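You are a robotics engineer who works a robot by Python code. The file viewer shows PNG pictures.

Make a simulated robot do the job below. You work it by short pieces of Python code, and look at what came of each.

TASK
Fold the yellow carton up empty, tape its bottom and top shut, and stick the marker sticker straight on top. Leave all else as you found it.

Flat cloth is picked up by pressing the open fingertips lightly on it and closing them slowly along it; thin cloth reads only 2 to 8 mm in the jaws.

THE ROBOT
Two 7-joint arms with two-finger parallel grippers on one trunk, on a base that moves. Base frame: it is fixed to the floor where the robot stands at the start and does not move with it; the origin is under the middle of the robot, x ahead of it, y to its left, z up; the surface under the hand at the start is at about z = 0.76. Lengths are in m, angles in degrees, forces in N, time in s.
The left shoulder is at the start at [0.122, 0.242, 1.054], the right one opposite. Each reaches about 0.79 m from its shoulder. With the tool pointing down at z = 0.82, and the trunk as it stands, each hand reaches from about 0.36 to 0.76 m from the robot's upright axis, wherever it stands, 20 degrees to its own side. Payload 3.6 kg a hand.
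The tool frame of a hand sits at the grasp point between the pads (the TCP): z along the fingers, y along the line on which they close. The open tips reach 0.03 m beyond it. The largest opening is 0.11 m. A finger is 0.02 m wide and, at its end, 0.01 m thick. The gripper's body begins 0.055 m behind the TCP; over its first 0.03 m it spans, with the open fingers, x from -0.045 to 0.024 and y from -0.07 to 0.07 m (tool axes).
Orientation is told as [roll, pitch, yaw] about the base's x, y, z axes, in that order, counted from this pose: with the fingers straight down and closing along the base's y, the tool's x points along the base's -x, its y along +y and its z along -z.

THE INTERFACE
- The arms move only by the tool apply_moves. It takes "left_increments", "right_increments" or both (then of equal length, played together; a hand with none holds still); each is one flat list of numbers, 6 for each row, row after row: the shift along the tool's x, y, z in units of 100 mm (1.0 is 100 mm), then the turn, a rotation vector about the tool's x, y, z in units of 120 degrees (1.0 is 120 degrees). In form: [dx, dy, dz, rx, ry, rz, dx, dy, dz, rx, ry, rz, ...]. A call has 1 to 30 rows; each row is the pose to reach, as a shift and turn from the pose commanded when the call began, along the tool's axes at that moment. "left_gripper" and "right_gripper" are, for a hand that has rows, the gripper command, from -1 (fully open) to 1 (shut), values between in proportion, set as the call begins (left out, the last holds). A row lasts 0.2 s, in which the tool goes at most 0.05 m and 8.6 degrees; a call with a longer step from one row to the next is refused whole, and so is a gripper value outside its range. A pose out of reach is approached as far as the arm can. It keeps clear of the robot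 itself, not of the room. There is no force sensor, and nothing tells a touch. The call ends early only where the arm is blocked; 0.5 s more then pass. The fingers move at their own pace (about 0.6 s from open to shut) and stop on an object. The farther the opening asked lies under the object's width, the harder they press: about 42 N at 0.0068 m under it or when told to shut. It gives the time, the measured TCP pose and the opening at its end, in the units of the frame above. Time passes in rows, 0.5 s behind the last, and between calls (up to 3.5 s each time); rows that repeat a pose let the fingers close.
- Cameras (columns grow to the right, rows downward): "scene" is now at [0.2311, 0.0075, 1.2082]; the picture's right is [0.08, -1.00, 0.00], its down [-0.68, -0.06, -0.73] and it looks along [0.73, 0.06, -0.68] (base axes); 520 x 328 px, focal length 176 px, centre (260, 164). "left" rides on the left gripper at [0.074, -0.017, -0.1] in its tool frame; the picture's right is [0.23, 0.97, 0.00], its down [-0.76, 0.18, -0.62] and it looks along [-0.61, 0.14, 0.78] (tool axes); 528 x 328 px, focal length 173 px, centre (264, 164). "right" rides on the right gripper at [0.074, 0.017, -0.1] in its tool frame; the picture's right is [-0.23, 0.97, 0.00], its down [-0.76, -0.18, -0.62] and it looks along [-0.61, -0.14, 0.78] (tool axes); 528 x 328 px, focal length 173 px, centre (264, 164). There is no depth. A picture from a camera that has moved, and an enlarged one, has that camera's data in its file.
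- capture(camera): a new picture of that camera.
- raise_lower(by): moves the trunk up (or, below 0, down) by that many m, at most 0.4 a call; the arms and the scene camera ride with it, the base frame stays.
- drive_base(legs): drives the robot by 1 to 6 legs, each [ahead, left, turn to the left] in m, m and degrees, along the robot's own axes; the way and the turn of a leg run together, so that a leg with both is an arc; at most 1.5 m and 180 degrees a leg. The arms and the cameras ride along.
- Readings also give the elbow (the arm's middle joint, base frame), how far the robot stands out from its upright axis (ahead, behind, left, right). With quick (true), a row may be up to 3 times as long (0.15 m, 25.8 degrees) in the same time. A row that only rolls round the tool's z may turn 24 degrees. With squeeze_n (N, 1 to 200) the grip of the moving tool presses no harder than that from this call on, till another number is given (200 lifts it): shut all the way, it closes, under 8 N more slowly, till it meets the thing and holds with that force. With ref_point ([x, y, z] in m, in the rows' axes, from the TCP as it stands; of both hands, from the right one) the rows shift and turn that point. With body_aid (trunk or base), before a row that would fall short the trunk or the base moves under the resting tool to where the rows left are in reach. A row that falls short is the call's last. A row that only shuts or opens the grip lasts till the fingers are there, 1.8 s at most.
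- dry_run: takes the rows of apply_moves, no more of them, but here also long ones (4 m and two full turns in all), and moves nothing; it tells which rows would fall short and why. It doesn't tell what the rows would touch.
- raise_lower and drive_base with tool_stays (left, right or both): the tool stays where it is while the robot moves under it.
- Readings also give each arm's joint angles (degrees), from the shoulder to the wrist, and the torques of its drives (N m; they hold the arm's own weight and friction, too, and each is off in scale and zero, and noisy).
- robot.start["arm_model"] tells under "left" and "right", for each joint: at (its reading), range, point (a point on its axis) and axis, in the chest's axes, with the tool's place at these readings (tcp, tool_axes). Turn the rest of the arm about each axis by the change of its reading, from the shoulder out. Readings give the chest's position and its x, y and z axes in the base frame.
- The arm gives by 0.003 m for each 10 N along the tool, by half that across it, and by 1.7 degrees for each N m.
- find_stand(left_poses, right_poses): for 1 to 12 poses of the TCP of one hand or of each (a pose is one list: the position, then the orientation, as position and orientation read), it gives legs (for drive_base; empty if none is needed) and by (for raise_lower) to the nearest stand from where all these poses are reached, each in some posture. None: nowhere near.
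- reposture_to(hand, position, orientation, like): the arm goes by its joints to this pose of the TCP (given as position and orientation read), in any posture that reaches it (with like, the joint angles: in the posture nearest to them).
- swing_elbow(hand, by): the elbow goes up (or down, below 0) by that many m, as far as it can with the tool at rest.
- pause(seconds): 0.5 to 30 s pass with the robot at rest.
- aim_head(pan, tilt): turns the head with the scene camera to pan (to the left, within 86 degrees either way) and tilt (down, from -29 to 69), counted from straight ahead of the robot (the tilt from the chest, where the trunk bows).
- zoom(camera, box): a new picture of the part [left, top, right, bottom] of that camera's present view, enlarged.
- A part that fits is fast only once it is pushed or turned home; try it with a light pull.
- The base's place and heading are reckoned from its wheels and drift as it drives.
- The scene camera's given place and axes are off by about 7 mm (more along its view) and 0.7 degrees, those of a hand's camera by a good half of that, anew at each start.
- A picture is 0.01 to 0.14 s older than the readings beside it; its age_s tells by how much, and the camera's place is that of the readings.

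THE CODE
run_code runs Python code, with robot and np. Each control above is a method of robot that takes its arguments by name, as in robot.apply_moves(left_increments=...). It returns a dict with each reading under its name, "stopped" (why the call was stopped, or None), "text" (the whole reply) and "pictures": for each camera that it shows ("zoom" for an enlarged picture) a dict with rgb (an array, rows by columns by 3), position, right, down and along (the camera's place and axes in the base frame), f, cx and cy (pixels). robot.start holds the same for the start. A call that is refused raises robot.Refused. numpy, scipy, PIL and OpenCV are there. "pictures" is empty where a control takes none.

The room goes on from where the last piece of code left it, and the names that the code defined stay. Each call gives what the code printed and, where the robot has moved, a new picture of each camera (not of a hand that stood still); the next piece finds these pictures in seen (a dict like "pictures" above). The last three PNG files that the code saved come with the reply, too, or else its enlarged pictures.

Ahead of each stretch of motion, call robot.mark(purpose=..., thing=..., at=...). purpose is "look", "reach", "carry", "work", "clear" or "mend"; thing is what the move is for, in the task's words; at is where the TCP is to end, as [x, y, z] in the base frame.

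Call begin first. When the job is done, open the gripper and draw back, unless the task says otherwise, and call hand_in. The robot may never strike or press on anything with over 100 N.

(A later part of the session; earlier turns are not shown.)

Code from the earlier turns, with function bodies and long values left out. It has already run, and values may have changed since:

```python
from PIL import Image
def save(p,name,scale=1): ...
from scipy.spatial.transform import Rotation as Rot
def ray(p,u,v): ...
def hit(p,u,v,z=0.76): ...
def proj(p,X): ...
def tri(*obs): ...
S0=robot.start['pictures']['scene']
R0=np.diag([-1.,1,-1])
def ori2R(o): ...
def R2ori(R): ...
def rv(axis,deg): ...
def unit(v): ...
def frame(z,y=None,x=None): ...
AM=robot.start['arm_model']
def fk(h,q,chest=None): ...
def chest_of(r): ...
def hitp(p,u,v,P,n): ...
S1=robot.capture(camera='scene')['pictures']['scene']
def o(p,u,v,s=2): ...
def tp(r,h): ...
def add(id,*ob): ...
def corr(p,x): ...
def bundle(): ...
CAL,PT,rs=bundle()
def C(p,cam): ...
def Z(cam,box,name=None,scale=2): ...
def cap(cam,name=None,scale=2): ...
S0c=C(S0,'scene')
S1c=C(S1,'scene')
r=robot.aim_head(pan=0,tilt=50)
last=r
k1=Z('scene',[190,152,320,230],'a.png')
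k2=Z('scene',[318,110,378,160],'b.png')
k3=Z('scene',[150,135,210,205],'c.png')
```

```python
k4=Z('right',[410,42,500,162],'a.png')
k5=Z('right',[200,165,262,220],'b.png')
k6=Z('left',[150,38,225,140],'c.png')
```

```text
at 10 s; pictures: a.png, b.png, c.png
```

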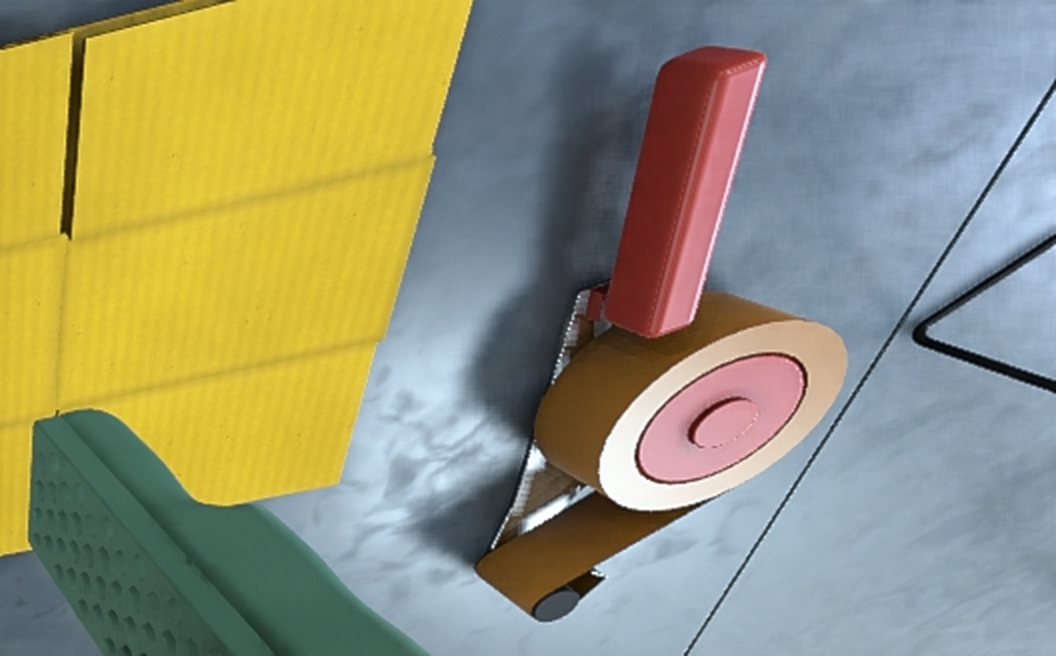

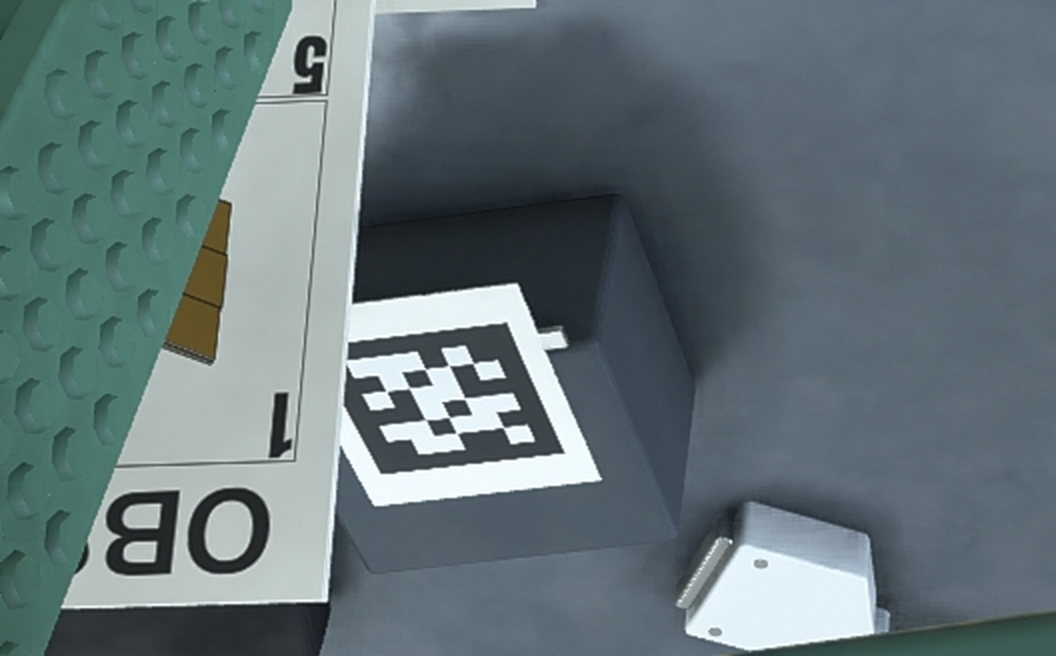

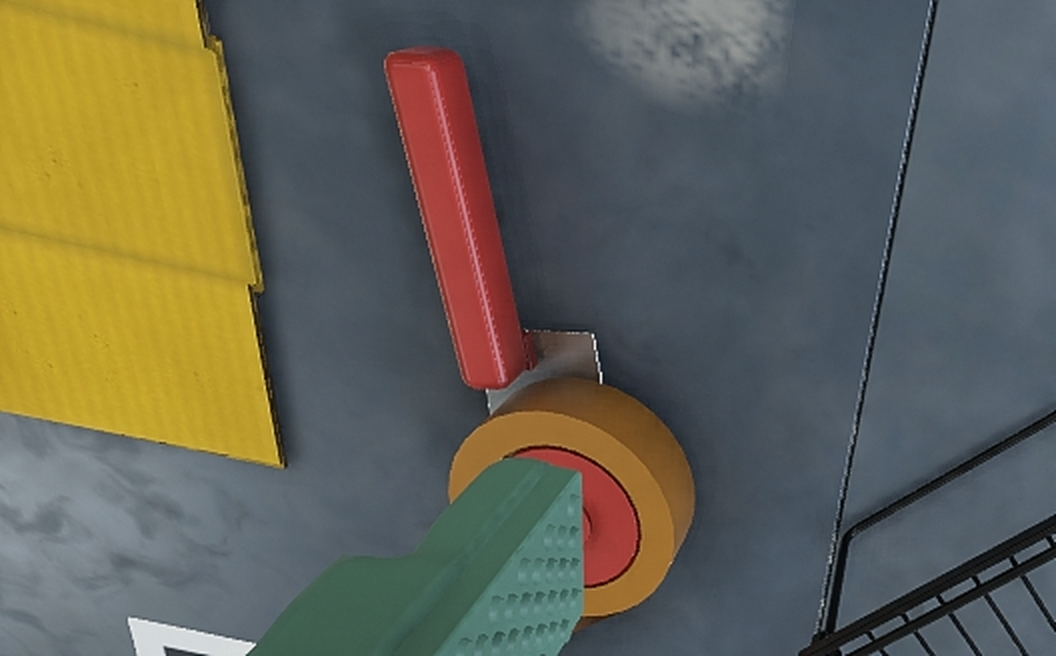

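```python
HEAD=-11.95; ORG=np.array([0.1254,0.3381,0]); RT=rv([0,0,1],HEAD)
def toT(X): return (np.array(X)-ORG)@RT
def toB(X): return np.array(X)@RT.T+ORG
def picT(p):
    q=dict(p); q['position']=toT(p['position'])
    for k in ['right','down','along']: q[k]=np.array(p[k])@RT
    return q
def Z(cam,box,name=None,scale=2):
    p=picT(C(robot.zoom(camera=cam,box=box)['pictures']['zoom'],cam))
    if name: save(p,name,scale)
    return p
def cap(cam,name=None,scale=2):
    p=picT(C(robot.capture(camera=cam)['pictures'][cam],cam))
    if name: save(p,name,scale)
    return p
k1,k2,k3,k4,k5,k6=[picT(p) for p in (k1,k2,k3,k4,k5,k6)]
def H(p,u,v,z): return hit(p,u/2,v/2,z)
def T3(*ob): 
    X,e=tri(*[(p,u/2,v/2) for p,u,v in ob]); return X,e
def meas(h,r=None):
    r=r or last; return toT(r[h+'_position']),RT.T@ori2R(r[h+'_orientation'])
CMD={h:(meas(h)[0],R0.copy()) for h in ['left','right']}
print(CMD)
for n,u,v,z in [('LfoldF',122,227,.767),('LfoldN',85,377,.767),('RfoldF',919,219,.773),('RfoldN',951,386,.773),('Cnr',976,554,.773),('Cfr',889,95,.773),('Cnl',430,553,.773),('Cfl',461,93,.773),('Anr',419,545,.773),('Afr',450,99,.773),('Anl',50,546,.767),('Afl',160,102,.767),('crN',436,381,.773),('crF',446,217,.773),('crNA',432,375,.773),('crFA',444,222,.773)]: print(n,H(k1,u,v,z))
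print('LfoldF',T3((k1,122,227),(k4,384,338),(k6,262,291)),'LfoldN',T3((k1,85,377),(k4,436,155),(k6,217,42)))
print('Afl',T3((k1,160,102),(k4,339,483),(k6,283,466)))
print('hub',T3((k3,436,235),(k4,727,423)),'roller',T3((k3,588,77),(k4,556,604)),'blade',T3((k3,533,96),(k4,605,577)))
print('stk FL',T3((k2,333,233),(k5,602,480)),'FR',T3((k2,551,240),(k5,374,506)),'NL',T3((k2,394,409),(k5,518,283)))
print('disp NTL',T3((k2,327,353),(k5,598,342)),'FTL',T3((k2,268,175),(k5,676,540)),'NBL',T3((k2,268,487),(k5,620,193)),'peel',T3((k2,356,357),(k5,567,336)))
print('board TL',T3((k2,652,130),(k5,329,601)),'foot',T3((k2,332,654),(k5,537,7)))
for n in ['bBL','bBR','bTR']: print(n,toT(PT[n]))
```

```text
{'left': (array([0.4411, 0.5735, 1.2345]), array([[-1.,  0.,  0.],
       [ 0.,  1.,  0.],
       [ 0.,  0., -1.]])), 'right': (array([ 0.3847, -0.1518,  1.2072]), array([[-1.,  0.,  0.],
       [ 0.,  1.,  0.],
       [ 0.,  0., -1.]]))}
LfoldF [0.5874 0.2408 0.767 ]
LfoldN [0.4933 0.241  0.767 ]
RfoldF [ 0.5886 -0.2015  0.773 ]
RfoldN [ 0.4846 -0.2004  0.773 ]
Cnr [ 0.3966 -0.1962  0.773 ]
Cfr [ 0.6795 -0.1988  0.773 ]
Cnl [0.3973 0.0582 0.773 ]
Cfl [0.6809 0.0562 0.773 ]
Anr [0.4011 0.0636 0.773 ]
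Afr [0.6762 0.0625 0.773 ]
Anl [0.4033 0.238  0.767 ]
Afl [0.6789 0.2363 0.767 ]
crN [0.4875 0.0604 0.773 ]
crF [0.5899 0.0605 0.773 ]
crNA [0.491  0.0626 0.773 ]
crFA [0.5865 0.0615 0.773 ]
LfoldF (array([0.5894, 0.2419, 0.7643]), [0.0001, 0.0011, 0.0012]) LfoldN (array([0.4922, 0.2418, 0.7658]), [0.0016, 0.0009, 0.0025])
Afl (array([0.679 , 0.2368, 0.7665]), [0.0004, 0.0003, 0.0001])
hub (array([0.6499, 0.393 , 0.8194]), [0.0002, 0.0002]) roller (array([0.7644, 0.3529, 0.8144]), [0.0003, 0.0003]) blade (array([0.7544, 0.3801, 0.8095]), [0.0003, 0.0003])
stk FL (array([ 0.8727, -0.3905,  0.824 ]), [0.0002, 0.0002]) FR (array([ 0.8787, -0.4834,  0.8155]), [0.0001, 0.0001]) NL (array([ 0.7673, -0.3841,  0.8253]), [0.0, 0.0])
disp NTL (array([ 0.8015, -0.3685,  0.8236]), [0.0008, 0.0008]) FTL (array([ 0.9169, -0.3768,  0.8198]), [0.0007, 0.0007]) NBL (array([ 0.805 , -0.3705,  0.7479]), [0.0004, 0.0004]) peel (array([ 0.7869, -0.3726,  0.8336]), [0.0001, 0.0001])
board TL (array([ 0.6741, -0.3642,  1.016 ]), [0.0, 0.0]) foot (array([ 0.7086, -0.3678,  0.7547]), [0.0, 0.0])
bBL [ 0.5093 -0.3351  0.7686]
bBR [ 0.4389 -0.75    0.7619]
bTR [ 0.5811 -0.7708  1.0274]
at 10 s; pictures: none, as the robot has not moved
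```

```python
from scipy.spatial.transform import Slerp
from scipy.interpolate import PchipInterpolator
HS=['left','right']
def ang(Ra,Rb): return np.degrees(np.linalg.norm(Rot.from_matrix(Ra.T@Rb).as_rotvec()))
def gcmd(g): return float(np.clip(1-2*g/0.11,-1,1))
def dense(start,wps,m=24,blend=0.0):
    """polyline through poses, m samples a leg, corners rounded by a moving average"""
    ps=[start]+list(wps); P=[];Q=[]
    for a,b in zip(ps[:-1],ps[1:]):
        rvv=Rot.from_matrix(a[1].T@b[1]).as_rotvec()
        for t in np.arange(m)/m:
            P.append(np.array(a[0])*(1-t)+np.array(b[0])*t); Q.append(a[1]@Rot.from_rotvec(rvv*t).as_matrix())
    P.append(np.array(ps[-1][0],float));Q.append(ps[-1][1]); P=np.array(P);Q=np.array(Q)
    k=int(blend*m)
    if k>0:
        P2=P.copy();Q2=Q.copy()
        for i in range(len(P)):
            kk=min(k,i,len(P)-1-i)
            P2[i]=P[i-kk:i+kk+1].mean(0); U,_,Vt=np.linalg.svd(Q[i-kk:i+kk+1].mean(0)); Q2[i]=U@Vt
        P,Q=P2,Q2
    return P,Q
def plan(left=None,right=None,v=0.04,w=7.5,blend=0.3,m=24,ease=True,n=None):
    D={h:dense(CMD[h],x,m,blend) for h,x in (('left',left),('right',right)) if x is not None}
    N=len(next(iter(D.values()))[0]); assert all(len(d[0])==N for d in D.values())
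    c=np.zeros(N-1)+1e-6
    for P,Q in D.values():
        c=np.maximum(c,np.linalg.norm(np.diff(P,axis=0),axis=1)/v)
        c=np.maximum(c,np.array([ang(Q[i],Q[i+1]) for i in range(N-1)])/w)
    s=np.r_[0,np.cumsum(c)]
    nn=n or max(1,int(np.ceil(s[-1]+(1.0 if ease else 0))))
    wts=np.ones(nn)
    if ease and nn>=3: wts[0]=0.55;wts[-1]=0.45
    ss=np.cumsum(wts)/wts.sum()*s[-1]
    out={}
    for h,(P,Q) in D.items():
        sl=Slerp(s,Rot.from_matrix(Q)); ss_=np.clip(ss,0,s[-1])
        out[h]=[(np.array([np.interp(x,s,P[:,k]) for k in range(3)]),R) for x,R in zip(ss_,sl(ss_).as_matrix())]
    return out
def incs(start,rows):
    P0,Ra=start; o_=[]
    for P,R in rows: o_+=list(Ra.T@(P-P0)/0.1)+list(np.degrees(Rot.from_matrix(Ra.T@R).as_rotvec())/120)
    return [float(x) for x in o_]
def dry(pl):
    n=len(next(iter(pl.values()))); idx=np.unique(np.linspace(0,n-1,min(n,30)).round().astype(int))
    r=robot.dry_run(**{h+'_increments':incs(CMD[h],[rows[i] for i in idx]) for h,rows in pl.items()}); print('DRY',n,r['text'][:900]); return r
def status(r=None):
    r=r or last
    for h in HS:
        P,R=meas(h,r); dr=np.degrees(Rot.from_matrix(R@CMD[h][1].T).as_rotvec())
        print(h,'P',P,'err mm',np.round((P-CMD[h][0])*1000,1),'rot err',np.round(dr,1),'w',r[h+'_width'],'q',r[h+'_joint angles'],'elb',np.round(toT(r[h+'_elbow']),2))
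    print('t',r['time'],'stopped',r['stopped'],'chest',toT(r['chest position']))
def run(pl,lg=None,rg=None,show=True,**kw):
    global last
    n=len(next(iter(pl.values()))); k=int(np.ceil(n/30)); cuts=np.linspace(0,n,k+1).round().astype(int)
    for a,b in zip(cuts[:-1],cuts[1:]):
        args={h+'_increments':incs(CMD[h],rows[a:b]) for h,rows in pl.items()}
        if lg is not None: args['left_gripper']=lg
        if rg is not None: args['right_gripper']=rg
        last=robot.apply_moves(**args,**kw)
        for h,rows in pl.items(): CMD[h]=rows[b-1]
        if last['stopped']:
            print('STOPPED',last['text']); status(); raise RuntimeError('stopped')
    if show: status()
    return last
def mark(purpose,thing,at): robot.mark(purpose=purpose,thing=thing,at=[float(x) for x in toB(at)])
def O(roll=0,pitch=0,yaw=0): return ori2R([roll,pitch,yaw])
def at(X,R,loc): return (np.array(X,float)-R@np.array(loc,float),R)
UC=0.5385
gR=0.04
Lpre=at([UC,0.252,0.785],O(),[0,-0.01,0.03])
Rpre=at([UC,-0.212,0.785],O(20),[0,-gR/2,0.03])
pl=plan(left=[(np.array([0.48,0.33,1.08]),O()),Lpre],right=[(np.array([0.46,-0.18,1.02]),O(10)),Rpre],blend=0.5)
dry(pl)
```

```text
DRY 15 right hand would fall short: row 15 (row 15: joint 7 at its end (1 is at the shoulder); short by 0.01 m and 1.0 degrees; another posture of the arm reaches the last pose; with body_aid the robot looks for a place from which the rows are in reach)
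at 10 s; pictures: scene
```

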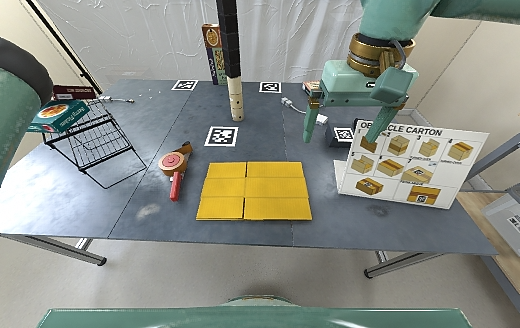

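```python
def chestT(r=None):
    r=r or last; c,Cc=chest_of(r); U,_,Vt=np.linalg.svd(Cc); return toT(c),RT.T@U@Vt
def rodr(a,t):
    K=np.array([[0,-a[2],a[1]],[a[2],0,-a[0]],[-a[1],a[0],0]]); return np.eye(3)+np.sin(t)*K+(1-np.cos(t))*K@K
_M={h:(np.array(AM[h]['point']),np.array([unit(a) for a in AM[h]['axis']]),np.array(AM[h]['at']),np.array(AM[h]['tcp']),np.array(AM[h]['tool_axes']).T,np.array(AM[h]['range'])) for h in HS}
def fk(h,q,chest):
    pt,ax,q0,tc,ta,_=_M[h]; R=chest[1].copy(); t=chest[0].copy(); pts=[];axs=[]
    for i in range(7):
        pts.append(R@pt[i]+t); axs.append(R@ax[i]); Ri=rodr(ax[i],np.radians(q[i]-q0[i])); t=t+R@(pt[i]-Ri@pt[i]); R=R@Ri
    return R@tc+t,R@ta,np.array(pts),np.array(axs)
def ik(h,pose,q,chest,it=40,lim=True,pref=0.0):
    q=np.array(q,float); rg=_M[h][5]
    for _ in range(it):
        P,R,pts,axs=fk(h,q,chest)
        e=np.r_[pose[0]-P,0.3*Rot.from_matrix(pose[1]@R.T).as_rotvec()]
        if np.linalg.norm(e)<2e-4 and pref==0: break
        J=np.r_[np.cross(axs,P-pts).T,0.3*axs.T]
        Jp=J.T@np.linalg.inv(J@J.T+1e-4*np.eye(6)); dq=Jp@e
        if pref:
            x=(q-rg.mean(1))/((rg[:,1]-rg[:,0])/2); dq+=(np.eye(7)-Jp@J)@(-pref*x**5)
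        dq=np.degrees(dq); dq*=min(1,20/max(1e-9,np.abs(dq).max())); q=q+dq
        if lim: q=np.clip(q,rg[:,0],rg[:,1])
    P,R,pts,axs=fk(h,q,chest)
    return q,np.linalg.norm(pose[0]-P),ang(R,pose[1]),pts
def sols(h,pose,chest=None,n=30,seed=0):
    chest=chest or chestT(); rg=_M[h][5]; rs=np.random.RandomState(seed); out=[]
    for _ in range(n):
        q,e,a,pts=ik(h,pose,rs.uniform(rg[:,0]*.8,rg[:,1]*.8),chest,it=60,pref=0.3)
        if e<0.003 and a<1 and not any(np.abs(q-x[0]).max()<35 for x in out): out.append((q,pts[3]))
    return out
def track(h,poses,q=None,chest=None,verbose=True,pref=0.15):
    chest=chest or chestT(); q=np.array(last[h+'_joint angles'] if q is None else q,float); rg=_M[h][5]
    worst=0
    for k,ps in enumerate(poses):
        P,R,_,_=fk(h,q,chest); n=int(max(np.linalg.norm(ps[0]-P)/0.03,ang(R,ps[1])/8))+1
        Ps,Qs=dense((P,R),[ps],n); we=0;mm=999
        for Pi,Qi in zip(Ps[1:],Qs[1:]):
            q,e,a,pts=ik(h,(Pi,Qi),q,chest,it=6,pref=pref); we=max(we,e+a*0.003); mm=min(mm,np.minimum(q-rg[:,0],rg[:,1]-q).min())
        worst=max(worst,we)
        if verbose: print(h,k,np.round(q).astype(int),'err %.3f margin %d'%(we,mm),'elb',np.round(pts[3],2))
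    return q,worst
keyR=[Rpre,at([UC,-0.142,0.93],O(20),[0,-gR/2,0.03]),(np.array([0.35,-0.142,1.0]),O(0,-45)),(np.array([0.41,-0.142,0.87]),O(0,-90)),(np.array([0.53,-0.142,1.03]),O()),(np.array([0.53,-0.142,1.03]),O(0,0,30)),(np.array([0.53,-0.142,1.03]),O(0,0,-30))]
for q,e in sols('right',Rpre): print('sol',np.round(q),e); track('right',keyR,q)
print('present'); track('right',keyR)
keyL=[Lpre,at([UC,0.12,0.78],O(-48),[0,-0.01,0.03]),(np.array([0.35,0.12,1.0]),O(0,-45)),(np.array([0.41,0.12,0.87]),O(0,-90)),(np.array([0.53,0.12,1.03]),O()),(np.array([0.53,0.12,1.03]),O(0,0,30)),(np.array([0.53,0.12,1.03]),O(0,0,-30))]
track('left',keyL)
```

```text
sol [  50.   26.  -52.   59. -137.   87.  172.] [ 0.2711 -0.356   1.0659]
right 0 [  50   26  -52   59 -137   87  172] err 0.002 margin 0 elb [ 0.27 -0.36  1.07]
right 1 [  54   21  -41   79 -158  117  172] err 0.016 margin 0 elb [ 0.29 -0.34  1.08]
right 2 [  11   40  -36  144 -164  112  172] err 0.281 margin 0 elb [ 0.1  -0.43  1.01]
right 3 [ -14    8  -27   99 -103  -35  123] err 0.156 margin 0 elb [-0.02 -0.27  0.96]
right 4 [  54  -23   26   85   26 -164   54] err 0.142 margin 0 elb [ 0.29 -0.13  1.09]
right 5 [  55  -23   29   87   17 -160   17] err 0.178 margin 0 elb [ 0.29 -0.13  1.09]
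right 6 [  57  -23   33   90    7 -155   70] err 0.218 margin 0 elb [ 0.3  -0.13  1.1 ]
sol [ 48. -18.  46.  59. 120. 114. 117.] [ 0.2734 -0.1643  1.0497]
right 0 [ 48 -18  46  59 120 114 117] err 0.000 margin 5 elb [ 0.27 -0.16  1.05]
right 1 [ 45 -15  12  79 110 160 110] err 0.000 margin 2 elb [ 0.27 -0.16  1.04]
right 2 [-12  -9 -24 144 121 107 151] err 0.028 margin 0 elb [-0.01 -0.18  0.96]
right 3 [-20 -16  -3  99 164 -19 172] err 0.059 margin 0 elb [-0.05 -0.15  0.98]
right 4 [ 55 -23  29  87  56 159  87] err 0.180 margin 0 elb [ 0.29 -0.13  1.09]
right 5 [ 56 -23  30  88  56 158  57] err 0.191 margin 0 elb [ 0.3  -0.13  1.09]
right 6 [ 55 -23  29  87  56 161 116] err 0.173 margin 0 elb [ 0.29 -0.13  1.09]
sol [  42.   16.  -25.   59.   78. -103.   43.] [ 0.2544 -0.3135  1.0303]
right 0 [  42   16  -26   59   79 -102   43] err 0.000 margin 39 elb [ 0.26 -0.32  1.03]
right 1 [  56   23  -45   79  102 -114   75] err 0.000 margin 40 elb [ 0.29 -0.34  1.09]
right 2 [  36   39  -69  144   50 -134  124] err 0.026 margin 0 elb [ 0.2  -0.42  1.04]
right 3 [ 18  33 -76  99 -51 -85 135] err 0.000 margin 3 elb [ 0.12 -0.39  0.99]
right 4 [  74   24  -64   83  115 -130   98] err 0.000 margin 22 elb [ 0.33 -0.35  1.16]
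right 5 [  81   27  -76   83  117 -119   64] err 0.000 margin 38 elb [ 0.34 -0.36  1.2 ]
right 6 [  91   28  -91   83  120 -105  118] err 0.000 margin 44 elb [ 0.34 -0.36  1.24]
sol [  52.  -21.   58.   59.    3. -110.    4.] [ 0.2837 -0.1501  1.0673]
right 0 [  51  -20   55   59    6 -111    6] err 0.000 margin 2 elb [ 0.28 -0.15  1.06]
right 1 [  51  -23   33   80   39 -152   47] err 0.073 margin 0 elb [ 0.28 -0.13  1.07]
right 2 [  -1   11  -34  144   21 -120   68] err 0.035 margin 0 elb [ 0.04 -0.28  0.95]
right 3 [ -1  24 -49  99 -74 -60 123] err 0.000 margin 3 elb [ 0.04 -0.35  0.96]
right 4 [  54  -23   25   85   28 -164   56] err 0.133 margin 0 elb [ 0.29 -0.13  1.09]
right 5 [  55  -23   29   87   17 -160   17] err 0.176 margin 0 elb [ 0.29 -0.13  1.09]
right 6 [  57  -23   33   90    7 -155   70] err 0.217 margin 0 elb [ 0.3  -0.13  1.1 ]
sol [  40.   -4.   13.   59.   48. -117.   31.] [ 0.2528 -0.2272  1.0179]
right 0 [  39   -2   10   59   52 -116   33] err 0.000 margin 21 elb [ 0.25 -0.24  1.02]
right 1 [  48   13  -26   79   96 -131   78] err 0.000 margin 21 elb [ 0.28 -0.3   1.05]
right 2 [  28   36  -61  144   45 -134  115] err 0.026 margin 0 elb [ 0.17 -0.4   1.02]
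right 3 [ 16  32 -73  99 -53 -82 133] err 0.000 margin 3 elb [ 0.11 -0.38  0.99]
right 4 [  73   24  -63   83  115 -131   99] err 0.000 margin 22 elb [ 0.33 -0.34  1.16]
right 5 [  81   27  -75   83  117 -119   64] err 0.000 margin 37 elb [ 0.34 -0.36  1.19]
right 6 [  91   28  -91   83  120 -105  118] err 0.000 margin 44 elb [ 0.34 -0.36  1.24]
sol [ 81. -22. 121.  59. -58. -78. -25.] [ 0.3392 -0.1489  1.1707]
right 0 [ 80 -22 118  59 -56 -80 -24] err 0.000 margin 0 elb [ 0.34 -0.15  1.17]
right 1 [110 -23 141  80 -75 -76 -22] err 0.100 margin 0 elb [ 0.34 -0.14  1.31]
right 2 [ 134  -23  147  144   33  -93 -114] err 0.435 margin 0 elb [ 0.3  -0.13  1.43]
right 3 [  74  -23  147  111  104 -138  -99] err 0.308 margin 0 elb [ 0.32 -0.13  1.13]
right 4 [ 160   -9  147  124  -16   35 -154] err 0.570 margin 0 elb [ 0.21 -0.21  1.53]
right 5 [ 160   -9  147  124  -17   31 -172] err 0.591 margin 0 elb [ 0.21 -0.21  1.53]
right 6 [ 135  -23  147   93   28   53 -172] err 0.273 margin 0 elb [ 0.29 -0.13  1.43]
sol [ 54.  28. -61.  59.  98. -82.  43.] [ 0.2774 -0.3641  1.0786]
right 0 [ 53  28 -60  59  98 -83  43] err 0.000 margin 50 elb [ 0.28 -0.36  1.08]
right 1 [ 65  29 -62  79 107 -99  72] err 0.000 margin 51 elb [ 0.31 -0.37  1.13]
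right 2 [  46   41  -79  144   53 -134  132] err 0.026 margin 0 elb [ 0.22 -0.42  1.07]
right 3 [ 20  33 -79  99 -48 -88 136] err 0.000 margin 3 elb [ 0.13 -0.39  0.99]
right 4 [  74   25  -65   83  115 -129   98] err 0.000 margin 22 elb [ 0.33 -0.35  1.17]
right 5 [  81   27  -76   83  117 -118   64] err 0.000 margin 39 elb [ 0.34 -0.36  1.2 ]
right 6 [  91   28  -91   83  120 -105  118] err 0.000 margin 44 elb [ 0.34 -0.36  1.24]
present
right 0 [  71   31  -99   59  -93   62 -172] err 0.014 margin 0 elb [ 0.31 -0.38  1.14]
right 1 [  88   32  -99   79  -99   72 -158] err 0.000 margin 3 elb [ 0.33 -0.38  1.22]
right 2 [ 121    3 -147  144 -164   96  -47] err 0.082 margin 0 elb [ 0.34 -0.24  1.37]
right 3 [  91  -23 -147  107 -164  126  -26] err 0.251 margin 0 elb [ 0.33 -0.1   1.22]
right 4 [ 107   25 -116   83 -101   84 -151] err 0.000 margin 1 elb [ 0.34 -0.35  1.31]
right 5 [ 107   24 -116   83 -100   84 -172] err 0.026 margin 0 elb [ 0.34 -0.35  1.31]
right 6 [ 102   26 -109   83 -108   90 -122] err 0.000 margin 7 elb [ 0.34 -0.35  1.29]
left 0 [ 54 -23  61  60  98  95 121] err 0.068 margin 0 elb [0.29 0.14 1.07]
left 1 [ 59 -10  85  30 119 102 110] err 0.000 margin 1 elb [0.31 0.22 1.08]
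left 2 [-12 -11 -29 144 116 106 153] err 0.308 margin 0 elb [-0.01  0.17  0.96]
left 3 [-20 -19  -4  97 164 -20 172] err 0.050 margin 0 elb [-0.05  0.14  0.98]
left 4 [ 55 -23  27  87  55 160  89] err 0.203 margin 0 elb [0.29 0.13 1.09]
left 5 [ 54 -23  26  86  55 162 118] err 0.195 margin 0 elb [0.29 0.13 1.09]
left 6 [ 55 -23  28  87  54 160  59] err 0.212 margin 0 elb [0.29 0.13 1.09]
at 10 s; pictures: none, as the robot has not moved
```

```python
FL=np.diag([-1.,-1,1])
def fl(ps): return (ps[0],ps[1]@FL)
for h,keys in (('right',keyR),('left',keyL)):
    keys=[fl(k) for k in keys]; keys[2]=(keys[2][0]+[0.07,0,0],keys[2][1])
    q,e,a,pts=ik(h,keys[0],[50,25,-50,59,95,-90,-137],chestT(),pref=0.1); print(h,np.round(q),e,a)
    track(h,keys,q)
for h,ps in (('right',(np.array([0.50,-0.20,0.98]),O(15)@FL)),('left',(np.array([0.50,0.27,0.98]),O()@FL))):
    print(h,ik(h,ps,[65,28,-60,90,105,-110,-120],chestT())[:3])
```

```text
right [  49.   25.  -49.   59.   92.  -89. -136.] 1.6133699980148808e-05 0.0031492132473061128
right 0 [  49   25  -48   59   92  -89 -136] err 0.000 margin 35 elb [ 0.27 -0.35  1.06]
right 1 [  61   27  -54   79  105 -105 -107] err 0.000 margin 41 elb [ 0.3  -0.36  1.11]
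right 2 [  53   41  -75  136   52 -118  -61] err 0.000 margin 8 elb [ 0.24 -0.43  1.09]
right 3 [ 27  34 -89  99 -41 -95 -38] err 0.000 margin 9 elb [ 0.16 -0.39  1.  ]
right 4 [  79   26  -72   83  116 -122  -85] err 0.000 margin 22 elb [ 0.34 -0.35  1.18]
right 5 [  81   27  -76   83  117 -118 -116] err 0.000 margin 43 elb [ 0.34 -0.36  1.2 ]
right 6 [  89   28  -87   83  119 -108  -61] err 0.000 margin 44 elb [ 0.34 -0.36  1.23]
left [  54.   28.  -61.   60.   84.  -93. -125.] 9.262909729291704e-06 0.001964330875827114
left 0 [  54   28  -61   60   84  -93 -125] err 0.000 margin 46 elb [0.28 0.37 1.08]
left 1 [  47   12  -28   31  105  -87 -168] err 0.000 margin 3 elb [0.28 0.29 1.05]
left 2 [  32   28  -54  134   45 -126  -77] err 0.000 margin 10 elb [0.2  0.37 1.01]
left 3 [ 20  29 -79  97 -48 -88 -45] err 0.000 margin 11 elb [0.13 0.37 0.98]
left 4 [  76   21  -67   81  115 -128  -81] err 0.000 margin 24 elb [0.34 0.33 1.17]
left 5 [  85   24  -81   81  117 -114  -56] err 0.000 margin 41 elb [0.35 0.34 1.21]
left 6 [  84   24  -80   81  117 -115 -116] err 0.000 margin 46 elb [0.35 0.34 1.21]
right (array([  61.635 ,   40.6548,  -58.3097,   92.5534,  110.4007, -107.1649, -102.2093]), np.float64(8.124082729118676e-07), np.float64(0.00013278289973308832))
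left (array([  66.2649,   44.7637,  -64.3036,   92.6869,  109.306 , -116.932 ,  -98.3813]), np.float64(2.0259187820829097e-05), np.float64(0.0009827802236944347))
at 10 s; pictures: none, as the robot has not moved
```

```python
def repost(h,ps,like):
    global last
    last=robot.reposture_to(hand=h,position=[float(x) for x in toB(ps[0])],orientation=[float(x) for x in R2ori(RT@ps[1])],like=[float(x) for x in like])
    CMD[h]=ps; status()
tgt={'right':(np.array([0.50,-0.19,1.02]),O(12)@FL),'left':(np.array([0.50,0.29,1.04]),O()@FL)}
for h in HS:
    q1=ik(h,tgt[h],[65,35,-60,90,105,-110,-110],chestT())[0]; q0=np.array(last[h+'_joint angles'])
    print(h,np.round(q1)); print(np.array([fk(h,q0+(q1-q0)*t,chestT())[0] for t in np.linspace(0,1,7)]))
    tgt[h+'q']=q1
mark('reach','yellow carton',tgt['left'][0]); repost('left',tgt['left'],tgt['leftq'])
mark('reach','yellow carton',tgt['right'][0]); repost('right',tgt['right'],tgt['rightq'])
```

```text
left [  73.   48.  -64.   94.  120. -125.  -95.]
[[0.4403 0.5735 1.2355]
 [0.3351 0.6935 1.3677]
 [0.3302 0.6721 1.587 ]
 [0.4532 0.4827 1.7035]
 [0.598  0.2658 1.5668]
 [0.6139 0.195  1.268 ]
 [0.5    0.29   1.04  ]]
right [  68.   40.  -61.   95.  116. -114.  -94.]
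[[ 0.3823 -0.1517  1.2081]
 [ 0.3621 -0.0397  1.2355]
 [ 0.4058  0.0215  1.328 ]
 [ 0.5305 -0.0072  1.3645]
 [ 0.6289 -0.0845  1.267 ]
 [ 0.6055 -0.1484  1.113 ]
 [ 0.5    -0.19    1.02  ]]
left P [0.5011 0.2906 1.0399] err mm [ 1.1  0.6 -0.1] rot err [ 0.  -0.2  0. ] w 0.11 q [72.7, 48.3, -63.2, 95.1, 119.6, -125.0, -94.0] elb [0.27 0.46 1.18]
right P [ 0.3848 -0.1519  1.2072] err mm [ 0.1 -0.1  0. ] rot err [-0.1  0.  -0. ] w 0.1099 q [121.4, 40.6, -93.9, 115.8, -104.3, 114.5, -142.6] elb [ 0.29 -0.42  1.37]
t 15.5 stopped None chest [0.0338 0.0011 1.2602]
left P [0.5012 0.2904 1.0397] err mm [ 1.2  0.4 -0.3] rot err [ 0.  -0.2  0.2] w 0.11 q [72.5, 48.2, -63.1, 94.9, 119.4, -125.0, -94.1] elb [0.27 0.46 1.18]
right P [ 0.5008 -0.1901  1.019 ] err mm [ 0.8 -0.1 -1. ] rot err [-0.1  0.  -0. ] w 0.1099 q [69.1, 40.3, -62.5, 94.9, 115.7, -112.5, -94.2] elb [ 0.29 -0.42  1.16]
t 20.7 stopped None chest [0.0336 0.0011 1.261 ]
at 21 s; pictures: scene, right, left
```

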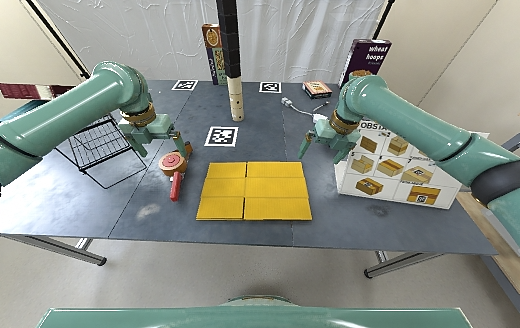

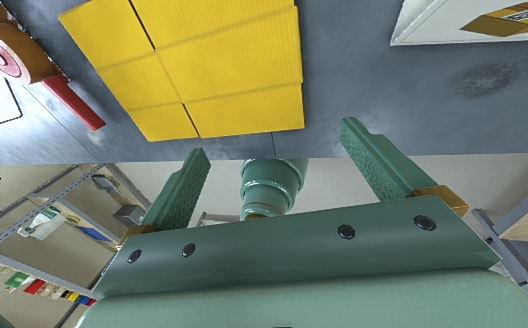

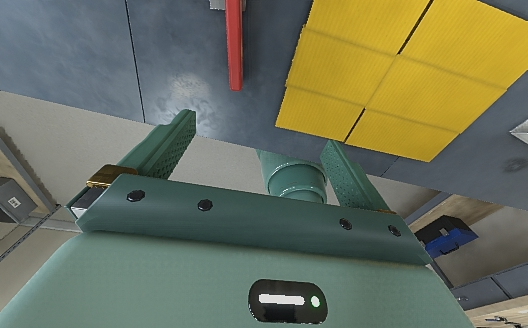

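```python
hL=Z('left',[195,0,320,135]); hR=Z('right',[240,0,340,135])
Lpre=fl(at([UC,0.248,0.778],O(),[0,-0.01,0.03]))
Rpre=fl(at([UC,-0.210,0.780],O(20),[0,-gR/2,0.03]))
pl=plan(left=[Lpre],right=[Rpre]); dry(pl)
mark('reach','yellow carton',Rpre[0]); run(pl,lg=1,rg=gcmd(gR))
mL=Z('left',[180,40,380,190],'a.png'); mR=Z('right',[160,40,360,190],'b.png'); mS=Z('scene',[180,150,330,235],'c.png')
```

```text
DRY 7 every row is in reach
left P [0.5363 0.2565 0.807 ] err mm [-2.2 -1.5 -1. ] rot err [-0.1  0.  -0.1] w 0.0001 q [53.1, 27.3, -61.2, 60.3, 82.5, -92.4, -125.1] elb [0.28 0.36 1.08]
right P [ 0.5398 -0.2018  0.8137] err mm [ 1.3 -0.3 -1.3] rot err [-0.1  0.2 -0.1] w 0.0402 q [50.9, 25.8, -54.6, 57.0, 94.8, -85.0, -137.5] elb [ 0.27 -0.36  1.07]
t 22.7 stopped None chest [0.0343 0.002  1.2617]
at 23 s; pictures: scene, right, left, a.png, b.png, c.png
```

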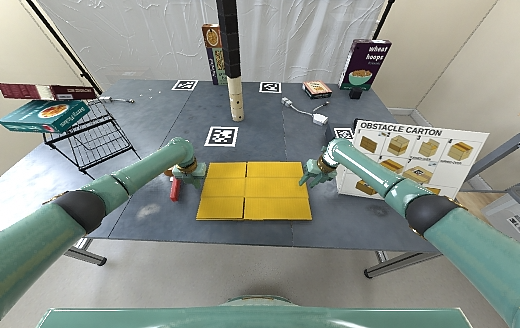

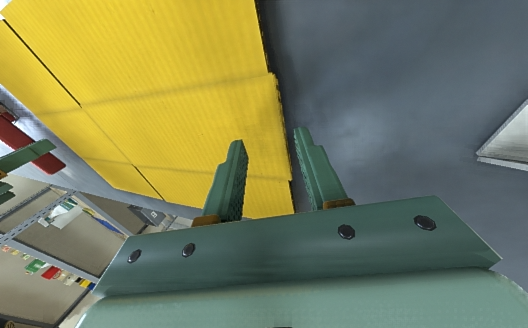

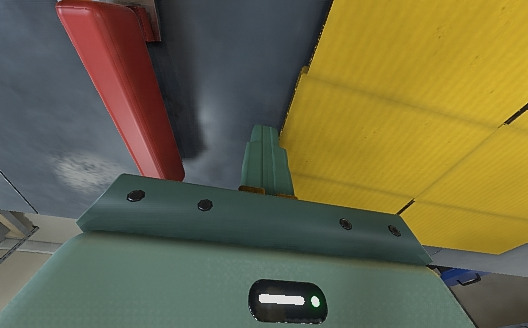

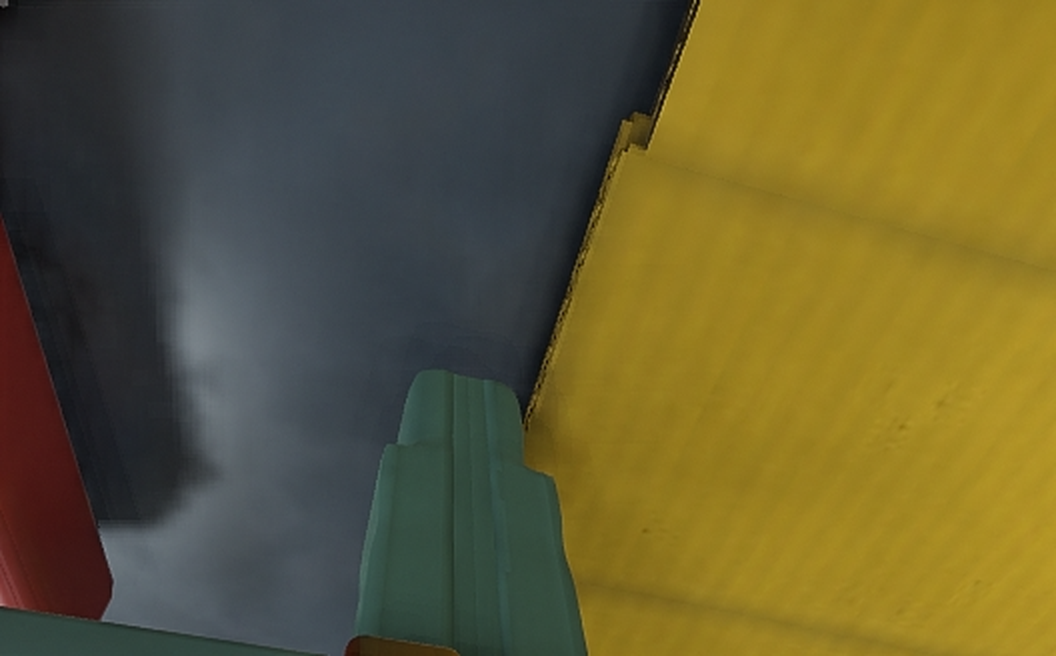

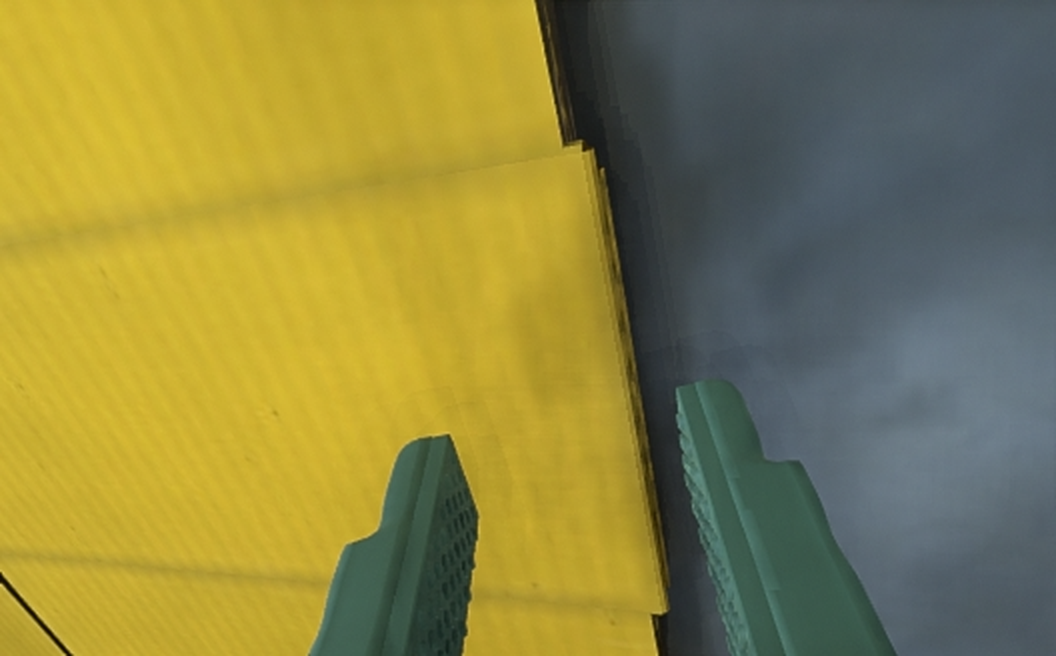

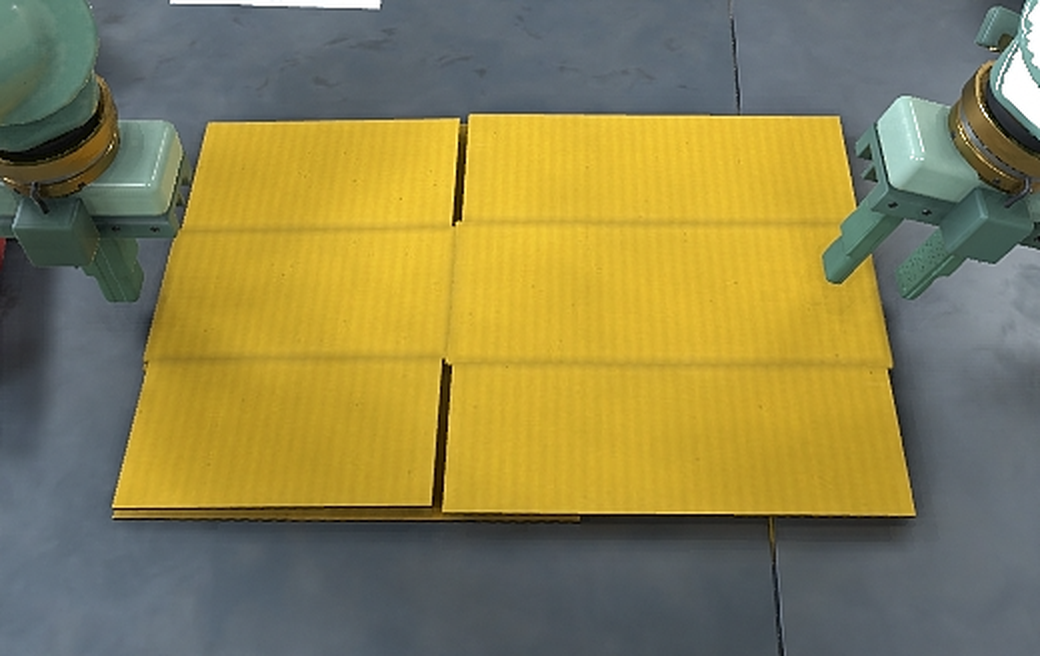

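```python
print('L',H(mL,625,152,.766),H(mL,533,420,.766),H(mL,622,121,.763),H(mL,524,428,.761))
print('L tri',T3((mL,626,151),(mS,175,231),(k4,384,338)))
print('R',H(mR,594,151,.772),H(mR,668,612,.772),H(mR,604,168,.768))
print('R tri',T3((mR,592,151),(mS,866,222),(k1,919,219)),T3((mR,668,612),(mS,892,367),(k1,951,386)))
for h,p,g in (('left',mL,0),('right',mR,gR)):
    P,R=meas(h)
    for loc in ([.01,g/2,.03],[.01,-g/2,.03],[.01,g/2+.01,.03]): print(h,P+R@np.array(loc),proj(p,P+R@np.array(loc))*2, proj(mS,P+R@(np.array(loc)*[-1,1,1]))*2)
```

```text
L [0.5858 0.2382 0.766 ] [0.5328 0.2388 0.766 ] [0.5897 0.2397 0.763 ] [0.5278 0.239  0.761 ]
L tri (array([0.5861, 0.2394, 0.7684]), [0.0007, 0.001, 0.0004])
R [ 0.5877 -0.2014  0.772 ] [ 0.4851 -0.1996  0.772 ] [ 0.5841 -0.2011  0.768 ]
R tri (array([ 0.5883, -0.2015,  0.774 ]), [0.0002, 0.0005, 0.0004]) (array([ 0.4853, -0.2001,  0.7724]), [0.0004, 0.0002, 0.0006])
left [0.5463 0.2564 0.777 ] [467.567  369.1158] [125.2206 303.1975]
left [0.5463 0.2564 0.777 ] [467.567  369.1158] [125.2206 303.1975]
left [0.5463 0.2464 0.777 ] [519.1809 380.0734] [141.7963 303.2195]
right [ 0.5496 -0.2104  0.7786] [672.1323 385.1853] [898.197  296.9842]
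right [ 0.5498 -0.1728  0.7923] [455.3129 429.5561] [840.0998 284.4248]
right [ 0.5496 -0.2198  0.7752] [729.1975 373.5072] [912.466  300.0688]
at 23 s; pictures: none, as the robot has not moved
```

```python
def Lp(w,z,tilt=0): return fl(at([UC+0.001,w,z],O(-tilt),[0,-0.009,0.03]))
def Rp(w,z,tilt=20): return fl(at([UC-0.001,w,z],O(tilt),[0,-gR/2,0.03]))
pl=plan(left=[Lp(0.2445,0.7625),Lp(0.240,0.7612)],right=[Rp(-0.2035,0.7655),Rp(-0.1985,0.7645)],v=0.008,blend=0)
mark('work','yellow carton',pl['right'][-1][0]); run(pl)
mL=Z('left',[200,60,340,170],'a.png'); mR=Z('right',[200,60,340,170],'b.png'); mS=Z('scene',[180,150,330,235],'c.png')
```

```text
left P [0.5386 0.249  0.7909] err mm [-0.9  0.  -0.3] rot err [-0.1 -0.1 -0.1] w 0.0001 q [52.9, 24.3, -61.6, 55.4, 80.5, -89.3, -127.6] elb [0.28 0.35 1.07]
right P [ 0.5384 -0.1908  0.7988] err mm [ 0.9 -0.8 -0.7] rot err [-0.2  0.2 -0.2] w 0.0402 q [50.4, 23.4, -55.0, 54.2, 93.0, -82.7, -138.9] elb [ 0.28 -0.34  1.06]
t 24.1 stopped None chest [0.0342 0.002  1.2617]
at 24 s; pictures: scene, right, left, a.png, b.png, c.png
```

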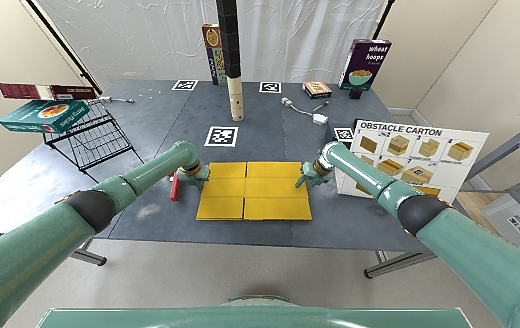

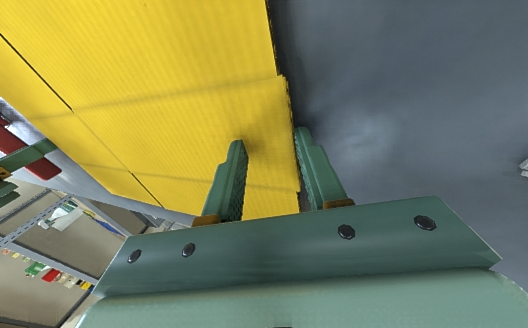

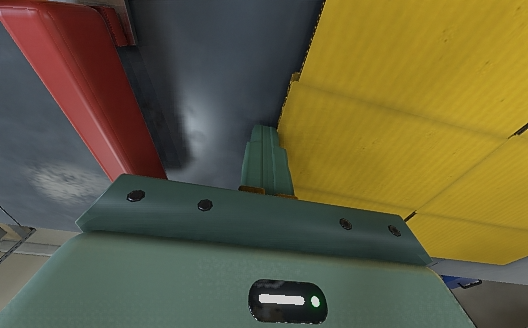

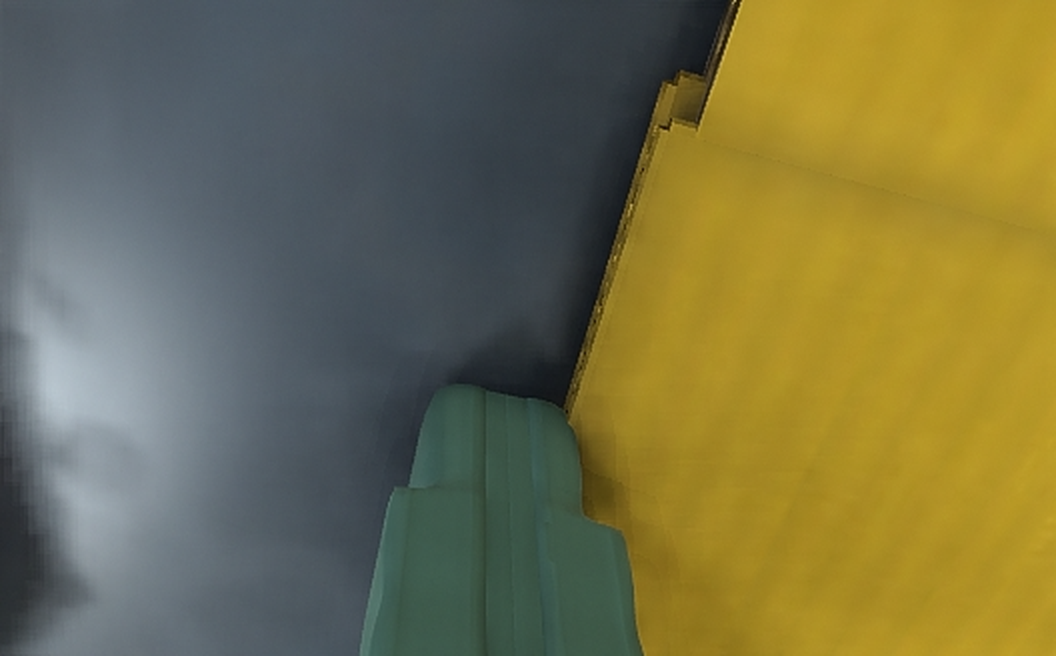

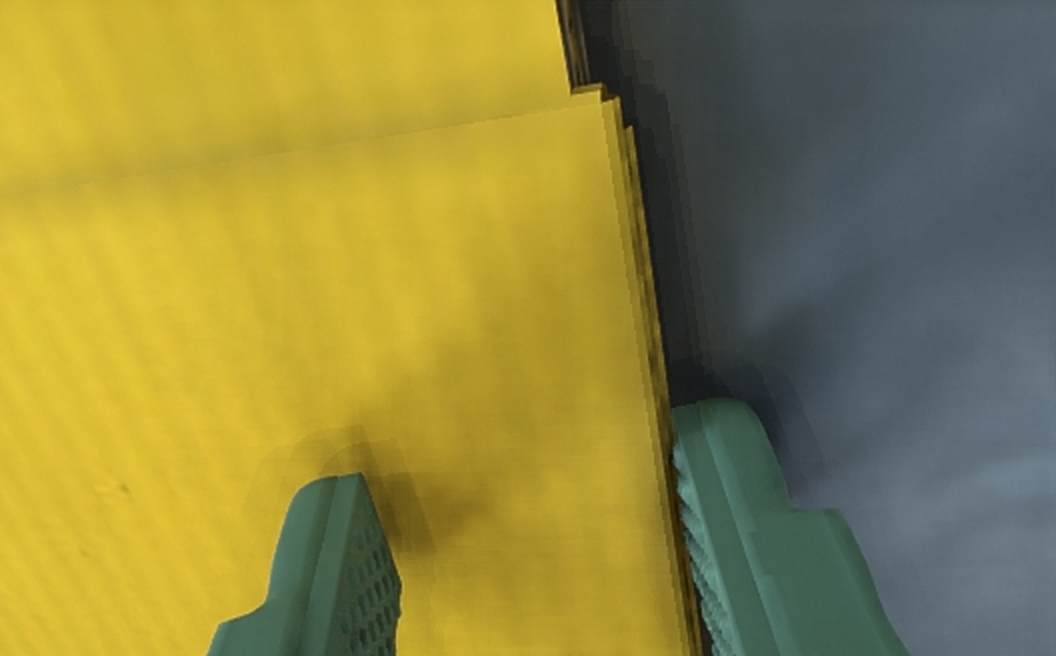

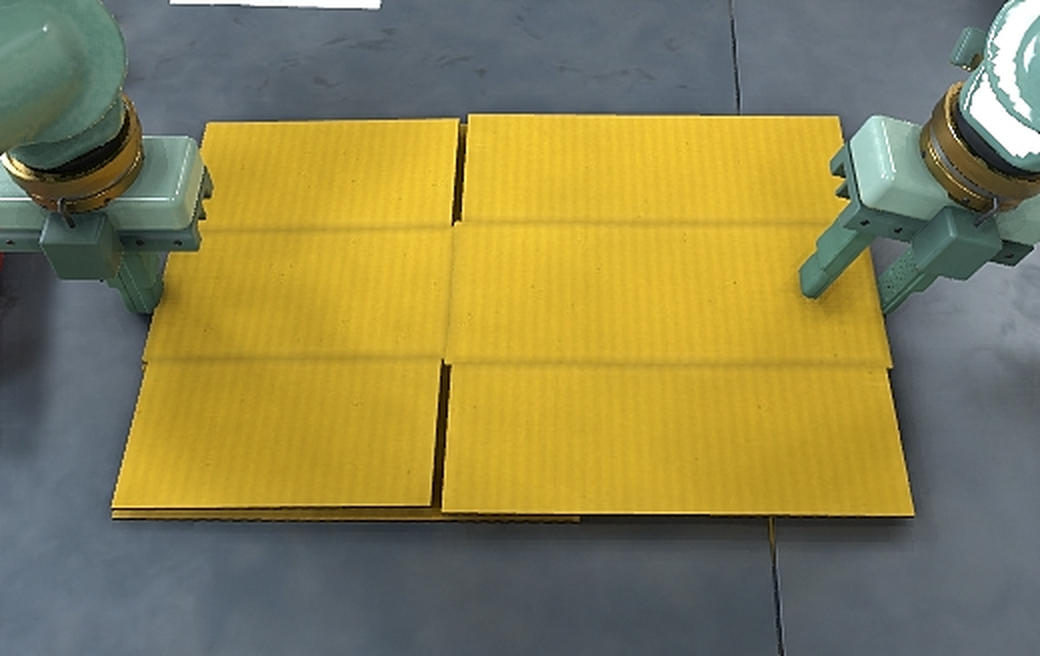

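```python
Wd=0.180;Ld=0.262;Hh=0.102;Fl=0.09
def arcR(th,wl=0.240,od=0.0035):
    t=np.radians(th); return Rp(-0.1985+(wl-0.240)+od+Wd*(1-np.cos(t)),0.7645+Wd*(np.sin(t)-np.sin(np.radians(2.2))))
ths=[2.2,4,7,10,14,18,22,26,30]
pl={'right':[arcR(t) for t in ths],'left':[Lp(0.240,0.7612)]*len(ths)}
mark('work','yellow carton',pl['right'][-1][0]); run(pl)
mL=Z('left',[200,60,340,170],'a.png'); mR=Z('right',[200,60,340,170],'b.png'); mS=Z('scene',[170,130,340,235],'c.png')
```

```text
left P [0.539  0.2559 0.7913] err mm [-0.5  6.9  0.1] rot err [ 1.3 -0.  -0. ] w 0.0001 q [53.1, 24.6, -61.8, 55.1, 79.9, -89.7, -127.6] elb [0.28 0.35 1.07]
right P [ 0.5382 -0.1707  0.8821] err mm [ 0.7 -8.3 -0.5] rot err [-1.8  0.2 -0.2] w 0.0422 q [55.1, 28.0, -56.5, 70.7, 97.5, -94.4, -120.3] elb [ 0.28 -0.36  1.09]
t 26.3 stopped None chest [0.0342 0.0016 1.2617]
at 26 s; pictures: scene, right, left, a.png, b.png, c.png
```

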